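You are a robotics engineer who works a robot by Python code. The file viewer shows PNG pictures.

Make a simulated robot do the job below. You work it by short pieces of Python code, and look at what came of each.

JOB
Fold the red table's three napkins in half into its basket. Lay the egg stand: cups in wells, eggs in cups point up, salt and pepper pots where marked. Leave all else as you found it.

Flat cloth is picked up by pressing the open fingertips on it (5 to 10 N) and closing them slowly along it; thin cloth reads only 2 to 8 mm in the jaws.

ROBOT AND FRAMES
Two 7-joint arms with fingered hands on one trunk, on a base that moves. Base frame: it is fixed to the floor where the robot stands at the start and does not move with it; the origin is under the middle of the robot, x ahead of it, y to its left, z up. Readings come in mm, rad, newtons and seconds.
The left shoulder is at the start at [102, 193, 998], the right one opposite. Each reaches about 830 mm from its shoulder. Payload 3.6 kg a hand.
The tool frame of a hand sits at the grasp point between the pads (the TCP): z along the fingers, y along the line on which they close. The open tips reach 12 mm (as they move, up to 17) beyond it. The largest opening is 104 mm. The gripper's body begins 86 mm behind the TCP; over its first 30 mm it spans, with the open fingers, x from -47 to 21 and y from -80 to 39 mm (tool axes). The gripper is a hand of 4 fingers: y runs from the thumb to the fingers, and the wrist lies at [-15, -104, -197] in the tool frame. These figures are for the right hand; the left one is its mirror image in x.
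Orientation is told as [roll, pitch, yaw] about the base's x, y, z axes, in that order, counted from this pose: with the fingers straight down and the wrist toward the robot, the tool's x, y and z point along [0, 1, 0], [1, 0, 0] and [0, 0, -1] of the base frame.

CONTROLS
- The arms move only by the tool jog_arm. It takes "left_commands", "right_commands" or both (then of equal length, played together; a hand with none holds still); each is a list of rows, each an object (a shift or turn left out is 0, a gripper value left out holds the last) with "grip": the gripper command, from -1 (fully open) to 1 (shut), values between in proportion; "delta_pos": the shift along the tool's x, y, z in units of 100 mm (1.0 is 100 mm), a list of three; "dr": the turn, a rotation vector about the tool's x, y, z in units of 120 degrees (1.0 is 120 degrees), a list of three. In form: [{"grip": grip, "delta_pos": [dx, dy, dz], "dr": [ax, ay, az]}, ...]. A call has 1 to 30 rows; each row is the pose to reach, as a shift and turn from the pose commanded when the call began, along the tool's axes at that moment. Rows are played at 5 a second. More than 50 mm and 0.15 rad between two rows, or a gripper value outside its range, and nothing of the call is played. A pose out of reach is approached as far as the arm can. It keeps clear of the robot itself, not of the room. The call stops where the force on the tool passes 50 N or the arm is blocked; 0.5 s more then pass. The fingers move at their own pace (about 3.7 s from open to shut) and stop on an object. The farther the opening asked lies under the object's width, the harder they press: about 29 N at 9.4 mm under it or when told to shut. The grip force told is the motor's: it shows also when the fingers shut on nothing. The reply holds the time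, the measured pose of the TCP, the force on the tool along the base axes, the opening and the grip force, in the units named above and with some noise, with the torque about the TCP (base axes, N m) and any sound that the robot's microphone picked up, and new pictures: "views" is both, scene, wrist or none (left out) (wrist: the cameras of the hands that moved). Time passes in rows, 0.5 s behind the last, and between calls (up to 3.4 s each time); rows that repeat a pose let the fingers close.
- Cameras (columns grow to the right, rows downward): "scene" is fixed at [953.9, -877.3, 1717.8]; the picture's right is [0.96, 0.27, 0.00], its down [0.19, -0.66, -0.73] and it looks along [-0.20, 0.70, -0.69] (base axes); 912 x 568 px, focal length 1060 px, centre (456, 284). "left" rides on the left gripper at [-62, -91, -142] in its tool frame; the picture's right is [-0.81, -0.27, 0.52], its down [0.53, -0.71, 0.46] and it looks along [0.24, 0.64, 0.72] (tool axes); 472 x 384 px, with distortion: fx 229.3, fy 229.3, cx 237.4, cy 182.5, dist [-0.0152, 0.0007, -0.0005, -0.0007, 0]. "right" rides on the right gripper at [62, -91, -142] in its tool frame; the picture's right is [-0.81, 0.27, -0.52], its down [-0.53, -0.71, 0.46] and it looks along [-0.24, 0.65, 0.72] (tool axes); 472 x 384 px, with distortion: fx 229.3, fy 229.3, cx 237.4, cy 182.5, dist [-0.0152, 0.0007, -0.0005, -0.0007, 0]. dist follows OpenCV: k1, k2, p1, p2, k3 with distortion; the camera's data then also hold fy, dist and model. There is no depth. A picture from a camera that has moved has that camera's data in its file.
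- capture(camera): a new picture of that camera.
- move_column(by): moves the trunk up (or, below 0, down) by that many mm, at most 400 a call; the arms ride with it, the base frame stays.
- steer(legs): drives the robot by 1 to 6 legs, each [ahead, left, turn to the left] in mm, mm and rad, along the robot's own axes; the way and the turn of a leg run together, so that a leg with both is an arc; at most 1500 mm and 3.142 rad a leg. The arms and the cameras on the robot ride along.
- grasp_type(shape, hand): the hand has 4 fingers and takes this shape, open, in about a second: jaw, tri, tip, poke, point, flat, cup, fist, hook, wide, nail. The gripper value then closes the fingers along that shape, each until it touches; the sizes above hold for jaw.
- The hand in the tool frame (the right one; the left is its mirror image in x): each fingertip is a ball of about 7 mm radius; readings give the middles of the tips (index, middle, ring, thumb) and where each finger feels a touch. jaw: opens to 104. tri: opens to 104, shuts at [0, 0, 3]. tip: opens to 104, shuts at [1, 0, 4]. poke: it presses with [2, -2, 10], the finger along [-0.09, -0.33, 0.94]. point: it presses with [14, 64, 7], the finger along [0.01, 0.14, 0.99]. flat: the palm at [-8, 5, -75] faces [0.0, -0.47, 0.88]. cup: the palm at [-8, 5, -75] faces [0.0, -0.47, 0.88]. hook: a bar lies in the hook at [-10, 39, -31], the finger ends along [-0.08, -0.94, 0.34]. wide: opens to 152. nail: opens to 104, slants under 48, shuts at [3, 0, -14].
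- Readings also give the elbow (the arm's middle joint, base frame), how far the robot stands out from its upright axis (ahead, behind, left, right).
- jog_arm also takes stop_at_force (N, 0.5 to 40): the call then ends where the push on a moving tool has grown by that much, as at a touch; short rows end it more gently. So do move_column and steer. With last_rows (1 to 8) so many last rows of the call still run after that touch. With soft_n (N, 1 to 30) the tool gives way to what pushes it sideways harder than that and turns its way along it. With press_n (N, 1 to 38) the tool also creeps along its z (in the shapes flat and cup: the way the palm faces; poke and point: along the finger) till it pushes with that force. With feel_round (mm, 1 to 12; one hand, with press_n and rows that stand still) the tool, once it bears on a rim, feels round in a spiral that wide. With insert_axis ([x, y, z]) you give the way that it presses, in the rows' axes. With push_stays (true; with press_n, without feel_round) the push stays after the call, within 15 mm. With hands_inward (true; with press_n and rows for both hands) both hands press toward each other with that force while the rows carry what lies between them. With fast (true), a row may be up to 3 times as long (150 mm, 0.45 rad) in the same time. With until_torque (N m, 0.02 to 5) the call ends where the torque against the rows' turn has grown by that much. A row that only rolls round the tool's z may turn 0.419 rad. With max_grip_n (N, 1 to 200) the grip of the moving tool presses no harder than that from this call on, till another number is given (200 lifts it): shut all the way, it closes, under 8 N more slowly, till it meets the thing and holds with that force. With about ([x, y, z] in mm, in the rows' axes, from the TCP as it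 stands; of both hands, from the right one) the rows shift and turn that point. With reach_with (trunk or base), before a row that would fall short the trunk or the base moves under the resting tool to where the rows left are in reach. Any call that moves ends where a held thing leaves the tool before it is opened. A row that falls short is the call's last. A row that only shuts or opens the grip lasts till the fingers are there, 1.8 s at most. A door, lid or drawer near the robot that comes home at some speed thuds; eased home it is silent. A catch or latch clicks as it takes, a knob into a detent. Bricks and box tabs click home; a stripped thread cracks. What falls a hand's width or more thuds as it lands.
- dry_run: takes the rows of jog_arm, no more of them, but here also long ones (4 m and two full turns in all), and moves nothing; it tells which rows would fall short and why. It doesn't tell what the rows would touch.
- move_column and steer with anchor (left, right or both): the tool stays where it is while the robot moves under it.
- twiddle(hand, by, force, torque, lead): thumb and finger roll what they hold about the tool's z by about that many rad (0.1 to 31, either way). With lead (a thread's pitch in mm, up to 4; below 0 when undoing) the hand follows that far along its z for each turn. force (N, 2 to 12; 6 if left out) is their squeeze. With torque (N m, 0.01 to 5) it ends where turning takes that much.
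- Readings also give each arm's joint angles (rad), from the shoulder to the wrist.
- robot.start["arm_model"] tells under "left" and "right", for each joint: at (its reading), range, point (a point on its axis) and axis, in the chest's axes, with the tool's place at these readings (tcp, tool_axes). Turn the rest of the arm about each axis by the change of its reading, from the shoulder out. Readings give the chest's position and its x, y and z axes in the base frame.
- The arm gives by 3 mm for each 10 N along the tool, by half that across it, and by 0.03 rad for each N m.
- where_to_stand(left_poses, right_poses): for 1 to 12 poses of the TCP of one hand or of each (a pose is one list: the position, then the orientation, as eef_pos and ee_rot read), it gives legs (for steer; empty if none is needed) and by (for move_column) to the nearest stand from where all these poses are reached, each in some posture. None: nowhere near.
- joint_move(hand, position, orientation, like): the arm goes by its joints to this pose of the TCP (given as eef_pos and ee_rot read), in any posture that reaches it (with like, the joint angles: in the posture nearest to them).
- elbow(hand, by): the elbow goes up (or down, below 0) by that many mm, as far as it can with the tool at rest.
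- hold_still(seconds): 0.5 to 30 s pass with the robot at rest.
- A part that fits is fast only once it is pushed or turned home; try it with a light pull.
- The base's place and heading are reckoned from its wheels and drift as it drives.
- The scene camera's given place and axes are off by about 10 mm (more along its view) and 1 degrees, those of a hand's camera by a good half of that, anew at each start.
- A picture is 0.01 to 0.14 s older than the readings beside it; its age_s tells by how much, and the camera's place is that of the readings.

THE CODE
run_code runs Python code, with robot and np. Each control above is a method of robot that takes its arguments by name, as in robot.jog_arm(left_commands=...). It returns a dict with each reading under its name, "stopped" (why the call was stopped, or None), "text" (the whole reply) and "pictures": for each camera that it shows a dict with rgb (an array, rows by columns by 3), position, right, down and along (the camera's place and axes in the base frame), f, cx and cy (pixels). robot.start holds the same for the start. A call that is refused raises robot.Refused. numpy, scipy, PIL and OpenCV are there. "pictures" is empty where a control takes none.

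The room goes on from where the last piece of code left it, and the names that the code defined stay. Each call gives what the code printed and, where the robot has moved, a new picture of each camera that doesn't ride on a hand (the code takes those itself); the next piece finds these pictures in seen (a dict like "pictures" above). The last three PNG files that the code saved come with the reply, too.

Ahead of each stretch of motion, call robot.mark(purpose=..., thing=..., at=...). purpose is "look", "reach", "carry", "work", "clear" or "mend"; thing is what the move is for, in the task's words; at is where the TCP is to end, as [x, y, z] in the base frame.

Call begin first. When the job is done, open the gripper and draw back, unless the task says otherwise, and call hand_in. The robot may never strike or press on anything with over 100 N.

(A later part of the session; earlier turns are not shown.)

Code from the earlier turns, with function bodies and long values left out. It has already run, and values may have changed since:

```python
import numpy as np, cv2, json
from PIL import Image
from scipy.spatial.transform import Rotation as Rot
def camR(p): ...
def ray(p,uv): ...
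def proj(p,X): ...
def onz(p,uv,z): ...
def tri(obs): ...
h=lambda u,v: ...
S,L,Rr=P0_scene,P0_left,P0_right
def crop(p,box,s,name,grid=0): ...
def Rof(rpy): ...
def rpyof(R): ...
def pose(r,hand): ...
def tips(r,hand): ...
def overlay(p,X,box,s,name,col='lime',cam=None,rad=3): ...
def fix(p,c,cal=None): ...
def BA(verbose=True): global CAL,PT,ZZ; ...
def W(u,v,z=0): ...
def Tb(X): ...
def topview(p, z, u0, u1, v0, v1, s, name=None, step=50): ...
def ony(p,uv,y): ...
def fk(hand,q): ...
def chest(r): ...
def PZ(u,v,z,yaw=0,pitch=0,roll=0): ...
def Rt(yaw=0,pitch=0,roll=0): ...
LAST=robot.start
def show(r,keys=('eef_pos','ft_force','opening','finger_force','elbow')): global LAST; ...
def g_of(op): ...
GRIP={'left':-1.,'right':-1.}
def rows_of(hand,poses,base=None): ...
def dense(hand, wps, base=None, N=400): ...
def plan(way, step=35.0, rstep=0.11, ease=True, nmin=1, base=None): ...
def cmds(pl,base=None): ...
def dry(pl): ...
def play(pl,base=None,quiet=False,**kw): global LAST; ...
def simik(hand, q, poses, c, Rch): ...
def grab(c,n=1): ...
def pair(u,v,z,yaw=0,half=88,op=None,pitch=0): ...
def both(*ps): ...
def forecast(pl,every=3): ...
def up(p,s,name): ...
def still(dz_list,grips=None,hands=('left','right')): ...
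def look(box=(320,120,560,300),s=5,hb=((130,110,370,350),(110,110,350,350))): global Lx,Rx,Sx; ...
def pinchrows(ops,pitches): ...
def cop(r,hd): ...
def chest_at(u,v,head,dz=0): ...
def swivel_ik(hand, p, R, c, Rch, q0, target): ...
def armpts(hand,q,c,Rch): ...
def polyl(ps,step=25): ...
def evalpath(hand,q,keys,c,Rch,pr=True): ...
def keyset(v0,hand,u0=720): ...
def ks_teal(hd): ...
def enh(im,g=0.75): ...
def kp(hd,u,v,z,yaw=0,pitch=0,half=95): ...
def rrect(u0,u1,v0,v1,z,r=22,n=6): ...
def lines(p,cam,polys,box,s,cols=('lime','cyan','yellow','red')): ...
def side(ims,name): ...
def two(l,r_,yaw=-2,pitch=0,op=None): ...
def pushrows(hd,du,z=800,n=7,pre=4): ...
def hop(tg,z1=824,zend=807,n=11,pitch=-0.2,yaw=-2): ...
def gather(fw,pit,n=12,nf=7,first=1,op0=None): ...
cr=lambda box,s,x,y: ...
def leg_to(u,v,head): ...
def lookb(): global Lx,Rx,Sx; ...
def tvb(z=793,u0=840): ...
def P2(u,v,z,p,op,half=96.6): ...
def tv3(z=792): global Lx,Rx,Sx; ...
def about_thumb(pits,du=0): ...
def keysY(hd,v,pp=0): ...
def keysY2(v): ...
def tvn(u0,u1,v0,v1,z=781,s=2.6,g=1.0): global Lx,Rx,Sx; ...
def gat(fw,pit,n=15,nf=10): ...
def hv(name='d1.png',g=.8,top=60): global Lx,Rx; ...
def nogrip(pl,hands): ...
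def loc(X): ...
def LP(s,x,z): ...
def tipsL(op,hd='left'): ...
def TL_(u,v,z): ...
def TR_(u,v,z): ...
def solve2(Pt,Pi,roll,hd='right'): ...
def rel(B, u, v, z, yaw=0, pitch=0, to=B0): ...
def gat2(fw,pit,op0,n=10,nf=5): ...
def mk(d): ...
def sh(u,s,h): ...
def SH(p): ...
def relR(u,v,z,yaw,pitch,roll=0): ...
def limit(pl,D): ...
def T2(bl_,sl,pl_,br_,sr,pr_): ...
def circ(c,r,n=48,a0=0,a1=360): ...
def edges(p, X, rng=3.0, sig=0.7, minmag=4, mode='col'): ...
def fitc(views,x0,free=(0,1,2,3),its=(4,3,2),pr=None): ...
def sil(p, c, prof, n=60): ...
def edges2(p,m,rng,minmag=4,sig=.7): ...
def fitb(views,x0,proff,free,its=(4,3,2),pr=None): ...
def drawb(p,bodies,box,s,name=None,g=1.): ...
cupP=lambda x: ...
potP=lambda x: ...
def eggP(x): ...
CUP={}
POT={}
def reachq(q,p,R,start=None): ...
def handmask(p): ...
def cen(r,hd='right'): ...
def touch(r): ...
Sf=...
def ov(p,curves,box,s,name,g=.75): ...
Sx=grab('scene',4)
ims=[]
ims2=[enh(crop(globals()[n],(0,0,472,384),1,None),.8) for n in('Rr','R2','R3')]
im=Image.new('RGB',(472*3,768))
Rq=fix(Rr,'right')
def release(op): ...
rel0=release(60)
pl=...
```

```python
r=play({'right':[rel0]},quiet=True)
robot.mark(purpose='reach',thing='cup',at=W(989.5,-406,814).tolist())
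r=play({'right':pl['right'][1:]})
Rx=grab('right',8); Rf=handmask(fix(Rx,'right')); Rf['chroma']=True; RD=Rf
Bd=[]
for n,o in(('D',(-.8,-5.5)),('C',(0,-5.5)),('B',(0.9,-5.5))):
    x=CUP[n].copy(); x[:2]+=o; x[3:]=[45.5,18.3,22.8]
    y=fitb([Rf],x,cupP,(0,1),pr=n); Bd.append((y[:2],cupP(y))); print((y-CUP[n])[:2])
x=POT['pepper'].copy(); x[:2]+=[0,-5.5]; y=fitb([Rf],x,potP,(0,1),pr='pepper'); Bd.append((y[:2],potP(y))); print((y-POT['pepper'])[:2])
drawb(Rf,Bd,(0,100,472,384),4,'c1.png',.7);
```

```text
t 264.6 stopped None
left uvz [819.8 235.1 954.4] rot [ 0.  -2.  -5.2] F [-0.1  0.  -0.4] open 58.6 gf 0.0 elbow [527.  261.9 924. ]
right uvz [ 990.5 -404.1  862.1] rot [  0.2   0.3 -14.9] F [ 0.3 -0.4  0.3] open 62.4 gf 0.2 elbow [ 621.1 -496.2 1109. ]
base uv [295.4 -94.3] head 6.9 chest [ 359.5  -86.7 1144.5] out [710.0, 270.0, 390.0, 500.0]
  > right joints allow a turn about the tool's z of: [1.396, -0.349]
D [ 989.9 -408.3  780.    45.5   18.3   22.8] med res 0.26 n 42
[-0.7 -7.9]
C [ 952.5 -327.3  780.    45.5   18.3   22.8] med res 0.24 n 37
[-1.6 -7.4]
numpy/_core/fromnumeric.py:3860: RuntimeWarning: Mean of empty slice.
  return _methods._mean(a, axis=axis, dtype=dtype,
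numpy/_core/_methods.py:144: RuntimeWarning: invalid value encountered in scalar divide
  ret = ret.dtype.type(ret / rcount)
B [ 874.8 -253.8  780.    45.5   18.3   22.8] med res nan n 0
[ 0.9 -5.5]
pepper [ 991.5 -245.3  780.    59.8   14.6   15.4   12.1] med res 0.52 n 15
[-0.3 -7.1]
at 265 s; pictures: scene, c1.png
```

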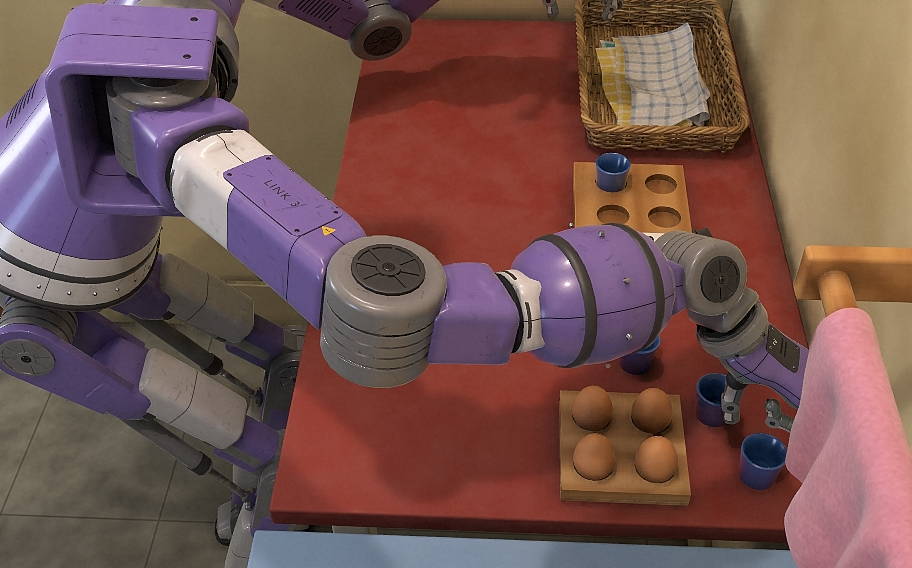

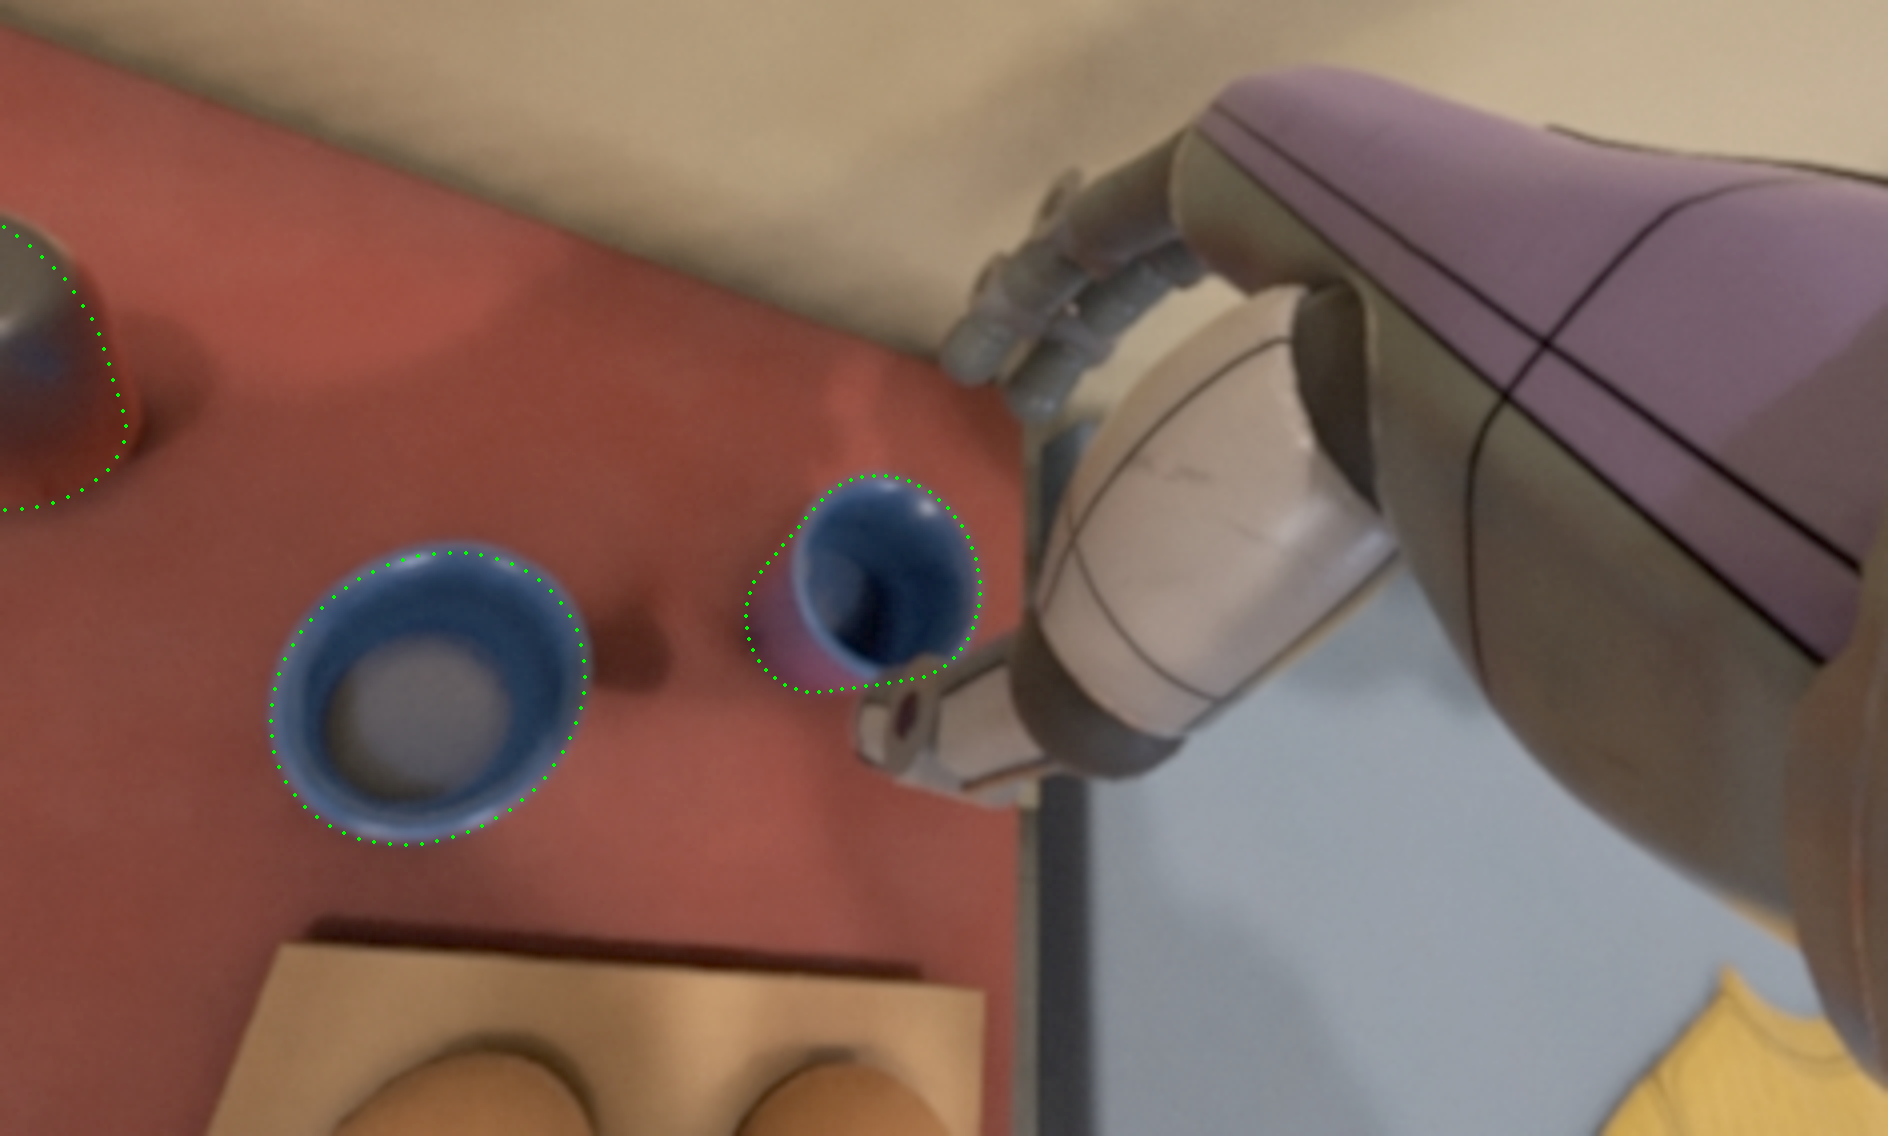

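```python
def pickdown(c,z,yaw,op,force=8,via=(),step=24,zm=30):
    Rg=Rt(yaw,0)
    pl=plan({'right':list(via)+[(W(c[0],c[1],z+zm),Rg,g_of(op)),(W(c[0],c[1],z),Rg,g_of(op))]},step=step)
    pl['right'].append((pl['right'][-1][0],Rg,1.0)); return pl
def inhand(r):
    t=np.array(r['right_fingertips'])[[0,1,3]]; A=2*(t[1:,:2]-t[0,:2]); b=(t[1:,:2]**2).sum(1)-(t[0,:2]**2).sum(); cc=np.linalg.solve(A,b)
    # sideways place is poorly fixed by the circle; take the middle of the pair
    return np.array([(t[0,0]+t[1,0])/2*.7+t[2,0]*.3+ -(t[1,1]-t[0,1]-1.0)*0.8,cc[1],0])
r=play(pickdown((990,-407.7),814,-15,62,step=20),max_grip_n=8); print(cen(r),r['right_fingertips'],inhand(r))
Rx=grab('right',6); Rf=handmask(fix(Rx,'right')); cc=cen(r)[0]
ov(Rf,[(circ([*cc,780],18.3),'lime'),(circ([*cc,825],23),'lime')],(170,150,290,290),7,'c1.png');
```

```text
t 267.6 stopped None
left uvz [819.9 234.9 954.4] rot [ 0.  -2.  -5.2] F [ 0.   0.  -0.3] open 58.6 gf 0.2 elbow [527.  261.9 924. ]
right uvz [ 989.6 -407.9  813.9] rot [  0.    0.  -14.9] F [ 0.9 -0.7  0.5] open 37.8 gf 8.1 elbow [ 623.7 -489.7 1094. ]
base uv [295.4 -94.3] head 6.9 chest [ 359.5  -86.8 1145.1] out [700.0, 270.0, 390.0, 500.0]
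  > right_touch: [[7.8, 20.0, 2.6], [-6.8, 20.6, 3.5], -, [1.1, -23.8, 1.9]]
  > right joints allow a turn about the tool's z of: [1.396, -0.349]
(array([ 988.5, -408.7]), 27.4, array([809.6, 810.2, 810.8])) [[8.9, 24.6, 4.3], [-9.4, 25.2, 3.7], [-25.2, -6.7, -60.0], [0.1, -28.2, 3.1]] [ 0.2 -0.9  0. ]
at 268 s; pictures: scene, c1.png
```

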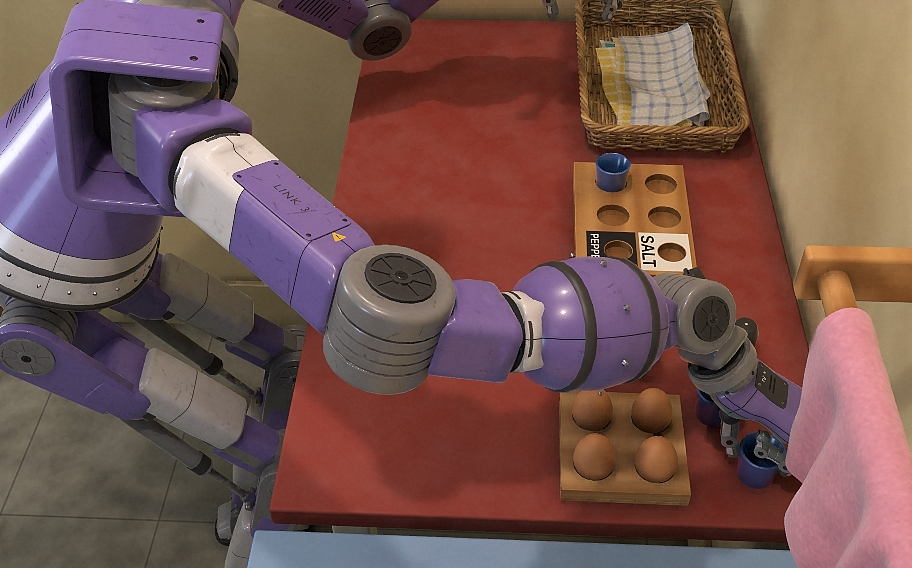

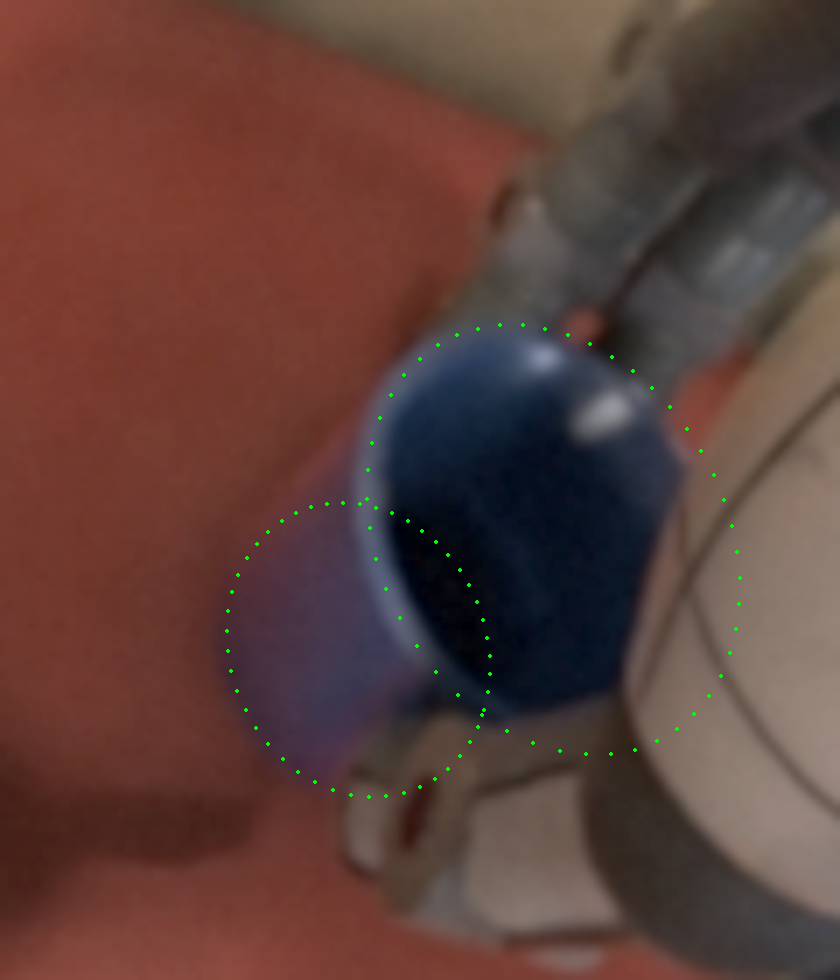

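```python
def over(c,z,yaw,ih):
    R=Rt(yaw,0); return W(c[0],c[1],z)-R@ih,R
def carry(c,z,yaw,zc,zl=45,step=38,mid=None,dz=22):
    p,R=pose(LAST,'right'); a=Tb(p); ih=inhand(LAST); P,Rg=over(c,z,yaw,ih); b=Tb(P)
    y0=np.degrees(Rot.from_matrix(R@Rt().T).as_rotvec()[2]); d=b[:2]-a[:2]; n=np.linalg.norm(d); e=d/n
    w=[(W(*(a[:2]+e*3),a[2]+zl),Rt(y0,0),None),(W(*(a[:2]+e*min(60,n*.3)),zc),Rt(y0+(yaw-y0)*.2,0),None),(W(*(b[:2]-e*min(60,n*.3)),zc),Rt(y0+(yaw-y0)*.85,0),None),(W(*(b[:2]-e*4),z+dz),Rg,None),(P,Rg,None)]
    return nogrip(plan({'right':w},step=step,rstep=.12),('right',))
WL={'NL':(863.3,52.9),'NR':(861.7,-15.0),'FL':(929.9,51.6),'FR':(928.3,-16.1),'P':(864.2,-82.0),'S':(930.8,-83.9)}
robot.mark(purpose='carry',thing='cup',at=W(*WL['NR'],824).tolist())
pl=carry(WL['NR'],841,-3,886)
print([Tb(x[0]).round().astype(int).tolist() for x in pl['right']])
r=dry(pl)
def chk(w,zb,rb=18.3,h=45,rt=23,rw=21.1):
    global Rx,Sx,Rf,Sf
    Rx=grab('right',6);Sx=grab('scene',6); Rf=handmask(fix(Rx,'right')); Sf=fix(Sx,'scene')
    p,R=pose(LAST,'right'); cc=Tb(p+R@inhand(LAST))[:2]; print('thing at',cc.round(1),'well',w)
    a=ov(Rf,[(circ([*w,800.3],rw),'red'),(circ([*cc,zb],rb),'lime'),(circ([*cc,zb+h],rt),'lime')],(165,150,290,295),7,None)
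    o=np.array([3.2+.0087*(w[1]-53),-4.3-.0087*(w[0]-863)]); m=proj(Sf,W(*w,815))[0].astype(int)
    b=ov(Sf,[(circ([*(w-o),801],rw),'red'),(circ([*(cc-o),zb+.7],rb),'lime'),(circ([*(cc-o),zb+h+.7],rt),'lime')],(m[0]-38,m[1]-48,m[0]+38,m[1]+36),12,None)
    side([a,b],'c1.png')
if 'every row' in r['text']:
    r=play(pl); chk(WL['NR'],Tb(pose(r,'right')[0])[2]-33.9)
```

```text
[[989, -407, 834], [987, -399, 868], [977, -369, 883], [966, -335, 886], [955, -300, 886], [944, -266, 886], [933, -232, 886], [921, -197, 886], [910, -163, 886], [899, -129, 886], [888, -94, 886], [877, -60, 885], [867, -28, 872], [863, -16, 852], [863, -15, 841]]
dry: 15 rows every row is in reach
right fingertips at the last pose, as now bent (base frame): [[866.0, 201.0, 837.0], [870.0, 183.0, 837.0], [841.0, 162.0, 901.0], [816.0, 182.0, 838.0]]
t 271.1 stopped None
left uvz [819.9 234.9 954.4] rot [ 0.  -2.  -5.2] F [-0.4  0.1 -0.4] open 58.6 gf 0.1 elbow [527.  261.9 924. ]
right uvz [863.6 -14.7 840.2] rot [-0.2  0.  -3.1] F [ 1.1 -0.6 -0.2] open 35.1 gf 8.0 elbow [ 707.5 -304.1 1088. ]
base uv [295.4 -94.3] head 6.9 chest [ 359.5  -86.8 1144.8] out [630.0, 270.0, 390.0, 320.0]
  > right_touch: [[7.8, 19.8, 4.0], [-7.5, 18.8, 2.9], -, [0.5, -24.0, 2.8]]
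  > right joints allow a turn about the tool's z of: [1.571, -1.047]
thing at [862.2 -13.4] well (861.7, -15.0)
at 271 s; pictures: scene, c1.png
```

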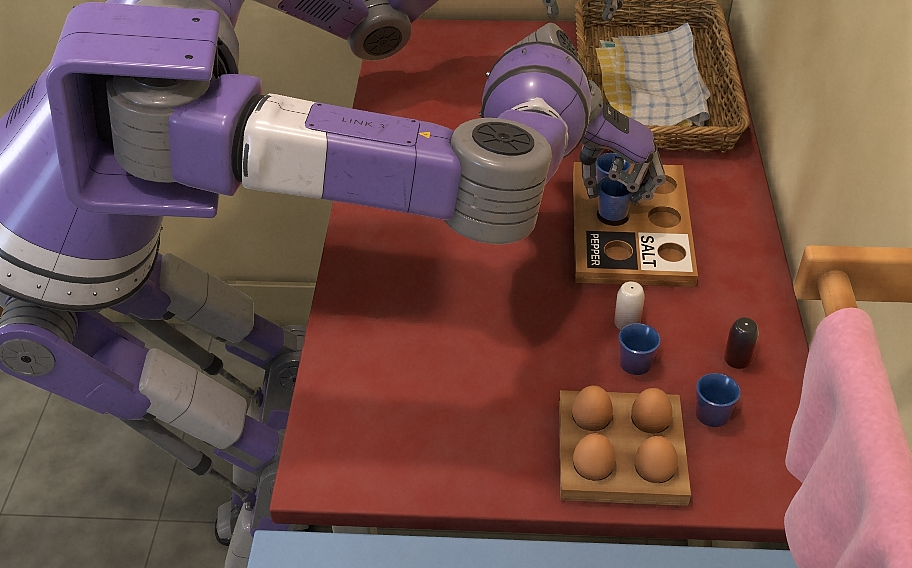

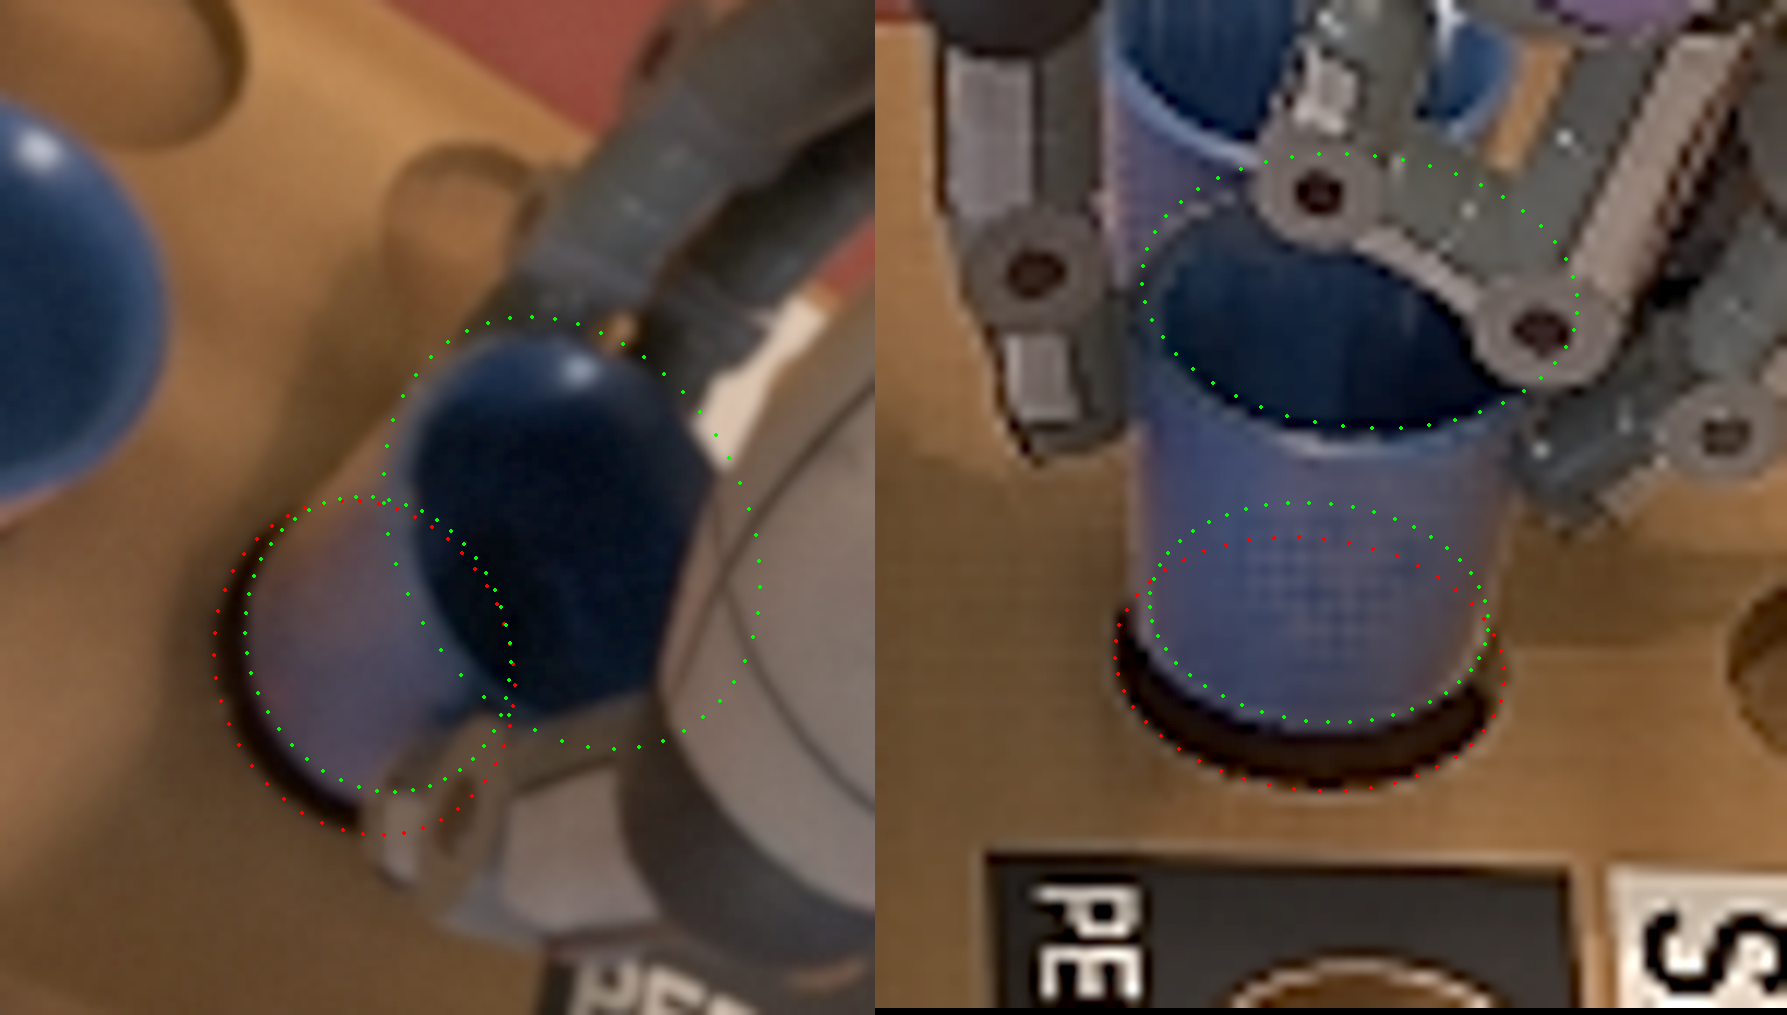

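```python
def seat(d,zs,f=2.5):
    p,R=pose(LAST,'right'); a=Tb(p)
    return play({'right':[(W(a[0]+d[0],a[1]+d[1],z),R,None) for z in zs]},stop_at_force=f)
def letgo(op,thing):
    robot.mark(purpose='clear',thing=thing,at=pose(LAST,'right')[0].tolist()); return play({'right':[release(op)]},quiet=True)
def fetch(c,z,yaw,op,zc,zl=38,step=38,zm=42,op0=None):
    p,R=pose(LAST,'right'); a=Tb(p); y0=np.degrees(Rot.from_matrix(R@Rt().T).as_rotvec()[2]); d=np.array(c)-a[:2]; n=np.linalg.norm(d); e=d/n; Rg=Rt(yaw,0); g=g_of(op)
    w=[(W(*(a[:2]+e*1),a[2]+zl),Rt(y0,0),None),(W(*(a[:2]+e*min(55,n*.3)),zc),Rt(y0+(yaw-y0)*.2,0),g),(W(*(c-e*min(60,n*.3)),zc),Rt(y0+(yaw-y0)*.9,0),g),(W(*(c-e*2),z+zm+10),Rg,g)]
    pl=plan({'right':w},step=step,rstep=.12,ease=False)
    # slower, straight last stretch
    pl['right']+= [(W(*c,z+h),Rg,g) for h in(zm-8,zm*.45,7,1.5,0)]
    pl['right'].append((W(*c,z),Rg,1.0)); return pl
for a in[(280,945),(983,992)]: print('tray corner',Tb(onz(RD,cr((0,100),4,*a),800)).round())
r=seat((0,-.5),(835,830,827,825,823.5,822.5))
F=Tb(r['right_ft_force'])[2]; z=Tb(pose(r,'right')[0])[2]
assert z<826 and F>.8,(z,F)
letgo(60,'cup')
pl=fetch(np.array([953,-327.2]),814,-35,62,885)
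print([Tb(x[0]).round().astype(int).tolist() for x in pl['right']]); r=dry(pl)
```

```text
tray corner [ 915. -318.  800.]
tray corner [ 913. -450.  800.]
t 272.6 stopped None
left uvz [819.8 235.  954.5] rot [ 0.  -2.  -5.2] F [-0.4  0.2 -0.3] open 58.6 gf 0.0 elbow [527.  261.9 924. ]
right uvz [864.1 -15.4 823.6] rot [-0.2 -0.1 -3.1] F [ 0.9 -0.4  2.2] open 35.4 gf 7.7 elbow [ 705.7 -302.7 1080. ]
base uv [295.4 -94.3] head 6.9 chest [ 359.4  -86.8 1144.9] out [630.0, 270.0, 390.0, 320.0]
  > right_touch: [[7.0, 19.1, 3.9], [-7.2, 19.0, 3.1], -, [1.3, -23.3, 3.8]]
  > right joints allow a turn about the tool's z of: [1.571, -1.047]
[[864, -16, 860], [872, -44, 880], [882, -79, 885], [892, -115, 885], [903, -151, 885], [913, -186, 885], [923, -222, 885], [933, -257, 885], [943, -292, 880], [952, -325, 866], [953, -327, 848], [953, -327, 833], [953, -327, 821], [953, -327, 816], [953, -327, 814], [953, -327, 814]]
dry: 16 rows every row is in reach
right fingertips at the last pose, as now bent (base frame): [[1040.0, -101.0, 808.0], [1032.0, -117.0, 809.0], [987.0, -116.0, 869.0], [967.0, -81.0, 810.0]]
at 274 s; pictures: scene
```

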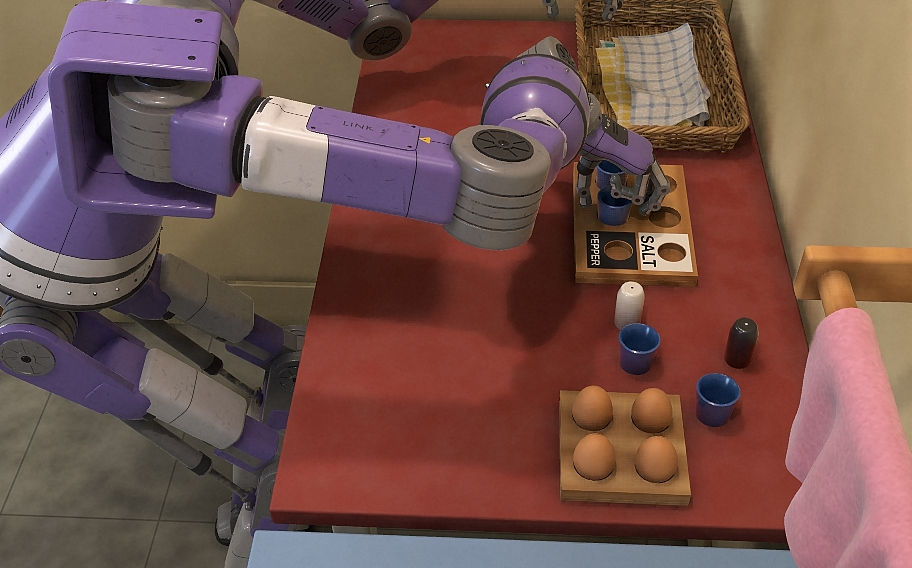

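```python
def soft(pl):
    p,R=pose(LAST,'right'); f=pl['right'][0]; pl['right'].insert(0,(p+(f[0]-p)*.35,R,f[2])); return pl
robot.mark(purpose='reach',thing='cup',at=W(953,-327,814).tolist())
r=play(soft(pl),max_grip_n=8); print(cen(r),inhand(r)); zg=Tb(pose(r,'right')[0])[2]
def ok3(r):
    t=[l for l in r['text'].split('\n') if l.startswith('right_touch')]; return bool(t) and t[0].count('[')>=4 and not r['stopped']
assert ok3(r) and 32<r['right_opening']<42
robot.mark(purpose='carry',thing='cup',at=W(*WL['FL'],824).tolist())
pl=carry(WL['FL'],841,30,888,dz=26)
print([Tb(x[0]).round().astype(int).tolist() for x in pl['right']])
r=dry(pl)
```

```text
t 279.3 stopped None
left uvz [819.9 234.9 954.4] rot [ 0.  -2.  -5.2] F [-0.2  0.3 -0.4] open 58.6 gf 0.0 elbow [527.  261.9 924. ]
right uvz [ 952.3 -327.   813. ] rot [  0.3   0.1 -35.1] F [ 1.  -0.1  0.3] open 34.8 gf 7.4 elbow [ 645.8 -462.1 1086. ]
base uv [295.4 -94.3] head 6.9 chest [ 359.5  -86.8 1144.8] out [670.0, 270.0, 390.0, 480.0]
  > right_touch: [[7.4, 18.8, 4.1], [-7.3, 17.9, 2.7], -, [0.7, -24.0, 2.8]]
  > right joints allow a turn about the tool's z of: [1.396, -1.047]
(array([ 950.8, -325. ]), 26.9, array([808.1, 808.8, 810.2])) [ 0.9 -2.4  0. ]
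[[952, -327, 832], [952, -320, 866], [951, -294, 882], [949, -266, 888], [947, -233, 888], [946, -198, 888], [944, -163, 888], [942, -128, 888], [940, -94, 888], [938, -59, 888], [936, -24, 888], [935, 10, 886], [933, 43, 873], [932, 51, 851], [932, 52, 841]]
dry: 15 rows every row is in reach
right fingertips at the last pose, as now bent (base frame): [[905.0, 292.0, 836.0], [916.0, 279.0, 836.0], [906.0, 246.0, 900.0], [873.0, 249.0, 837.0]]
at 279 s; pictures: scene
```

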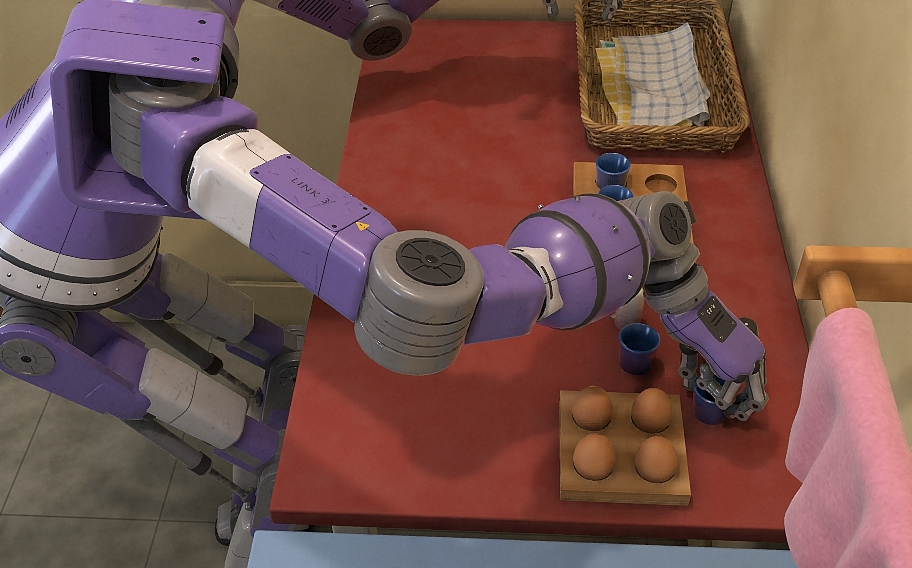

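```python
pl=carry(WL['FL'],840,38,888,dz=26)
r=dry(pl)
if 'every row' in r['text']:
    r=play(pl); chk(WL['FL'],Tb(pose(r,'right')[0])[2]-(zg-780))
```

```text
dry: 15 rows every row is in reach
right fingertips at the last pose, as now bent (base frame): [[902.0, 293.0, 835.0], [914.0, 282.0, 835.0], [909.0, 248.0, 899.0], [876.0, 246.0, 836.0]]
t 282.9 stopped None
left uvz [819.9 235.  954.4] rot [-0.1 -2.  -5.2] F [-0.   0.3 -0.2] open 58.6 gf 0.1 elbow [527.  261.9 924. ]
right uvz [931.5  53.  838.5] rot [-0.1  0.2 38. ] F [ 1.  -0.5  0. ] open 35.6 gf 8.1 elbow [ 707.6 -265.1 1083. ]
base uv [295.4 -94.3] head 6.9 chest [ 359.5  -86.7 1145. ] out [700.0, 270.0, 390.0, 280.0]
  > right_touch: [[7.9, 19.2, 4.6], [-6.9, 18.5, 3.5], -, [2.0, -23.7, 1.3]]
  > right joints allow a turn about the tool's z of: [1.396, -0.175]
thing at [928.8  53.2] well (929.9, 51.6)
at 283 s; pictures: scene, c1.png
```

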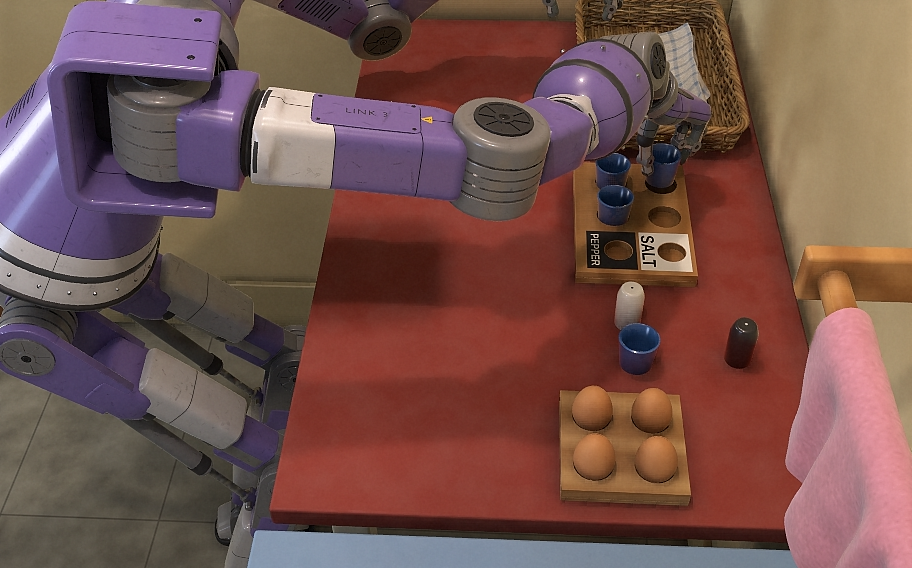

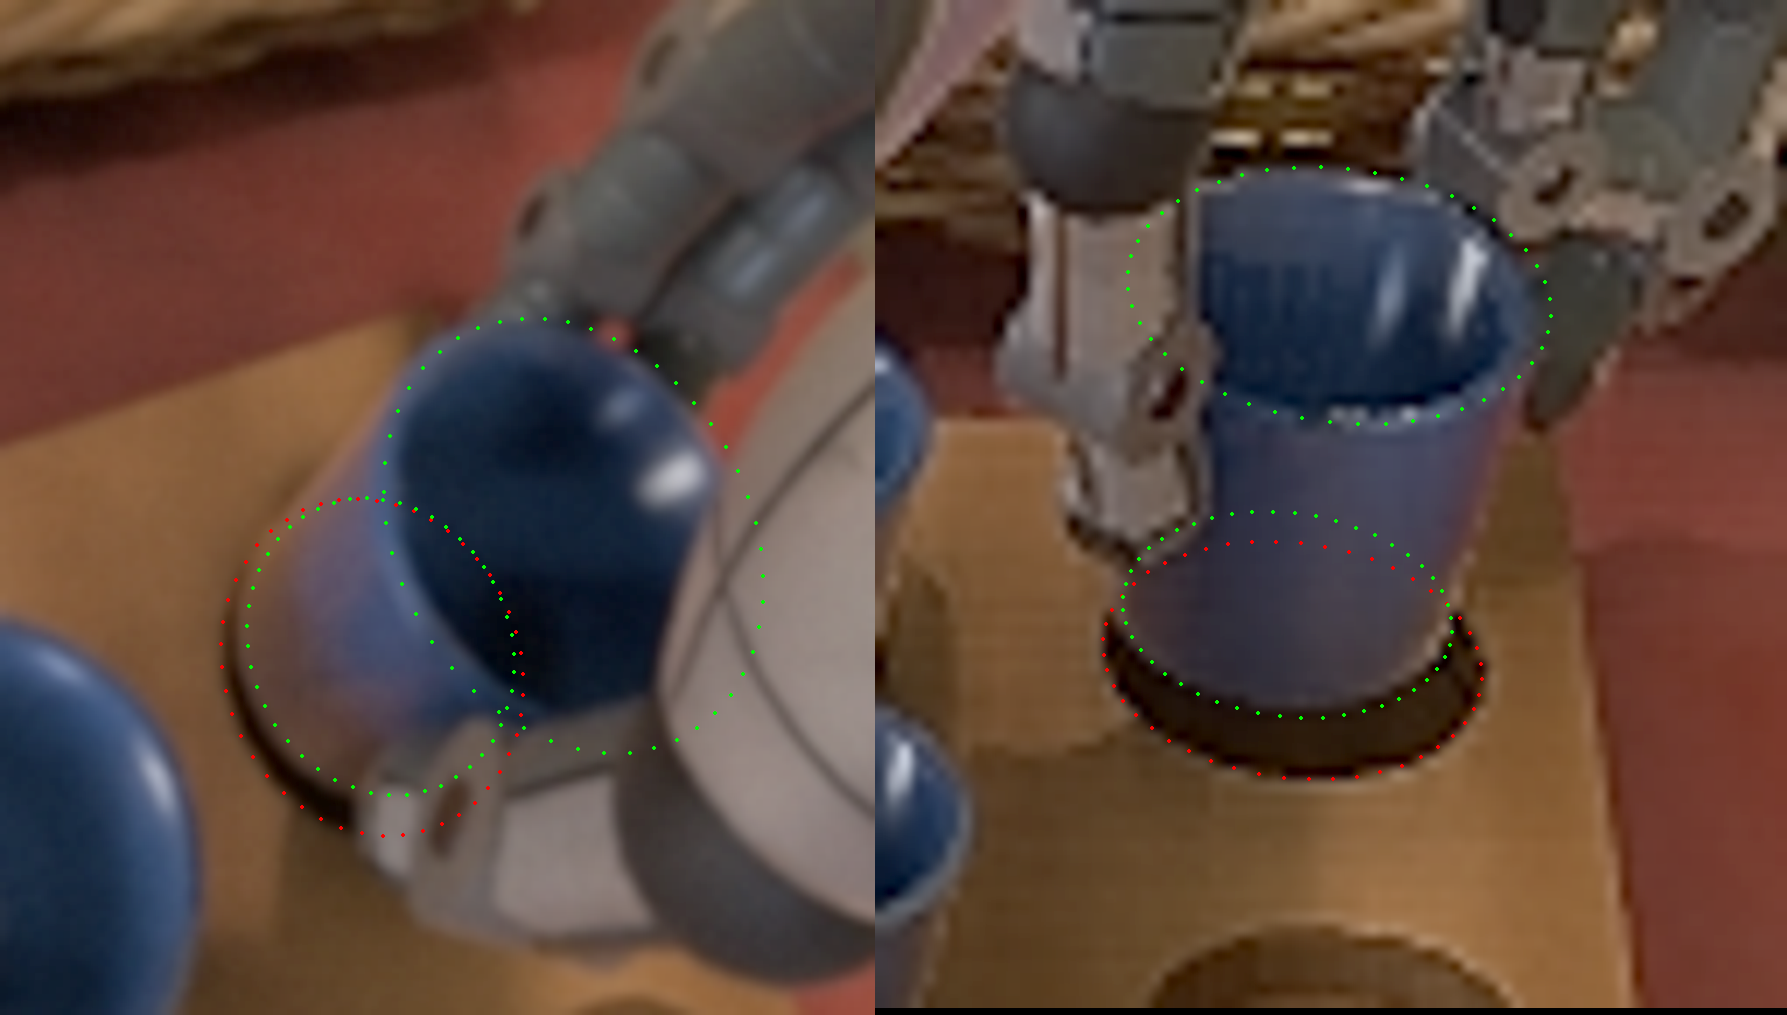

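```python
r=seat((1.6,-2.1),(836,831,827,824.5,822.8,821.8))
F=Tb(r['right_ft_force'])[2]; z=Tb(pose(r,'right')[0])[2]
assert z<825 and F>.8,(z,F)
letgo(57,'cup')
pl=soft(fetch(np.array([874.3,-254.3]),814,8,62,886))
print([Tb(x[0]).round().astype(int).tolist() for x in pl['right']]); r=dry(pl)
assert 'every row' in r['text']
robot.mark(purpose='reach',thing='cup',at=W(874.3,-254.3,814).tolist())
r=play(pl,max_grip_n=8); print(cen(r),inhand(r)); zg=Tb(pose(r,'right')[0])[2]
RB=handmask(fix(grab('right',6),'right')); enh(crop(RB,(0,0,472,384),3,None),.75).save('c1.png')
```

```text
t 284.5 stopped None
left uvz [819.8 235.  954.4] rot [ 0.  -2.  -5.2] F [-0.1  0.3 -0.2] open 58.6 gf 0.1 elbow [527.  261.9 924. ]
right uvz [933.7  50.2 822.6] rot [-0.1  0.2 37.9] F [ 0.5 -0.6  0.2] open 35.6 gf 8.6 elbow [ 705.9 -263.6 1075. ]
base uv [295.4 -94.3] head 6.9 chest [ 359.5  -86.8 1145. ] out [710.0, 270.0, 390.0, 280.0]
  > right_touch: [[7.6, 19.4, 4.2], [-6.5, 17.8, 2.8], -, [1.6, -24.4, 2.1]]
  > right joints allow a turn about the tool's z of: [1.396, -0.175]
Traceback (most recent call last):
  File "code172", line 4, in <module>
    assert z<825 and F>.8,(z,F)
           ^^^^^^^^^^^^^^
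AssertionError: (np.float64(822.6), np.float64(0.2))
at 285 s; pictures: scene
```

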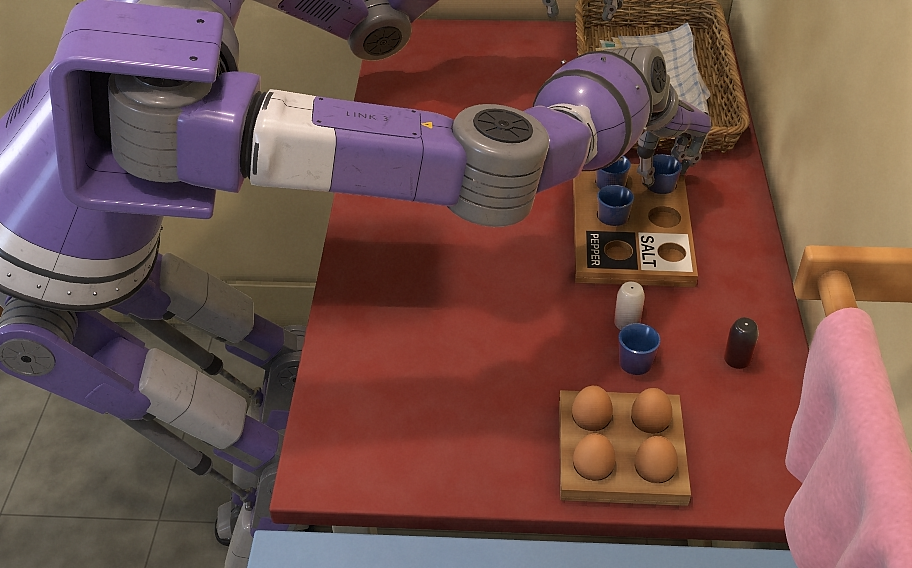

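```python
letgo(57,'cup')
pl=soft(fetch(np.array([874.3,-254.3]),814,8,62,886))
print([Tb(x[0]).round().astype(int).tolist() for x in pl['right']]); r=dry(pl)
assert 'every row' in r['text']
robot.mark(purpose='reach',thing='cup',at=W(874.3,-254.3,814).tolist())
r=play(pl,max_grip_n=8); print(cen(r),inhand(r)); zg=Tb(pose(r,'right')[0])[2]
RB=handmask(fix(grab('right',6),'right')); enh(crop(RB,(0,0,472,384),3,None),.75).save('c1.png')
```

```text
[[934, 50, 835], [933, 49, 858], [929, 24, 880], [922, -10, 886], [915, -45, 886], [908, -81, 886], [901, -116, 886], [894, -151, 886], [888, -186, 886], [881, -220, 881], [875, -252, 866], [874, -254, 848], [874, -254, 833], [874, -254, 821], [874, -254, 816], [874, -254, 814], [874, -254, 814]]
dry: 17 rows every row is in reach
right fingertips at the last pose, as now bent (base frame): [[941.0, -21.0, 810.0], [946.0, -37.0, 810.0], [913.0, -69.0, 870.0], [876.0, -57.0, 811.0]]
t 291.2 stopped None
left uvz [819.9 234.9 954.4] rot [-0.1 -2.  -5.2] F [0. 0. 0.] open 58.6 gf 0.0 elbow [527.  261.9 924. ]
right uvz [ 875.1 -254.4  814.2] rot [-0.2 -0.1  8.2] F [ 0.9 -0.4  0.7] open 38.9 gf 8.2 elbow [ 606.4 -506.1 1091. ]
base uv [295.4 -94.3] head 6.9 chest [ 359.5  -86.8 1144.9] out [620.0, 270.0, 390.0, 510.0]
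  > right_touch: [[7.3, 20.9, 3.4], [-7.9, 21.3, 2.5], -, [-1.1, -22.0, 2.4]]
  > right joints allow a turn about the tool's z of: [5.585, -0.524]
(array([ 875.1, -257. ]), 27.7, array([810. , 809.5, 811.2])) [-0.7 -0.3  0. ]
at 291 s; pictures: scene, c1.png
```

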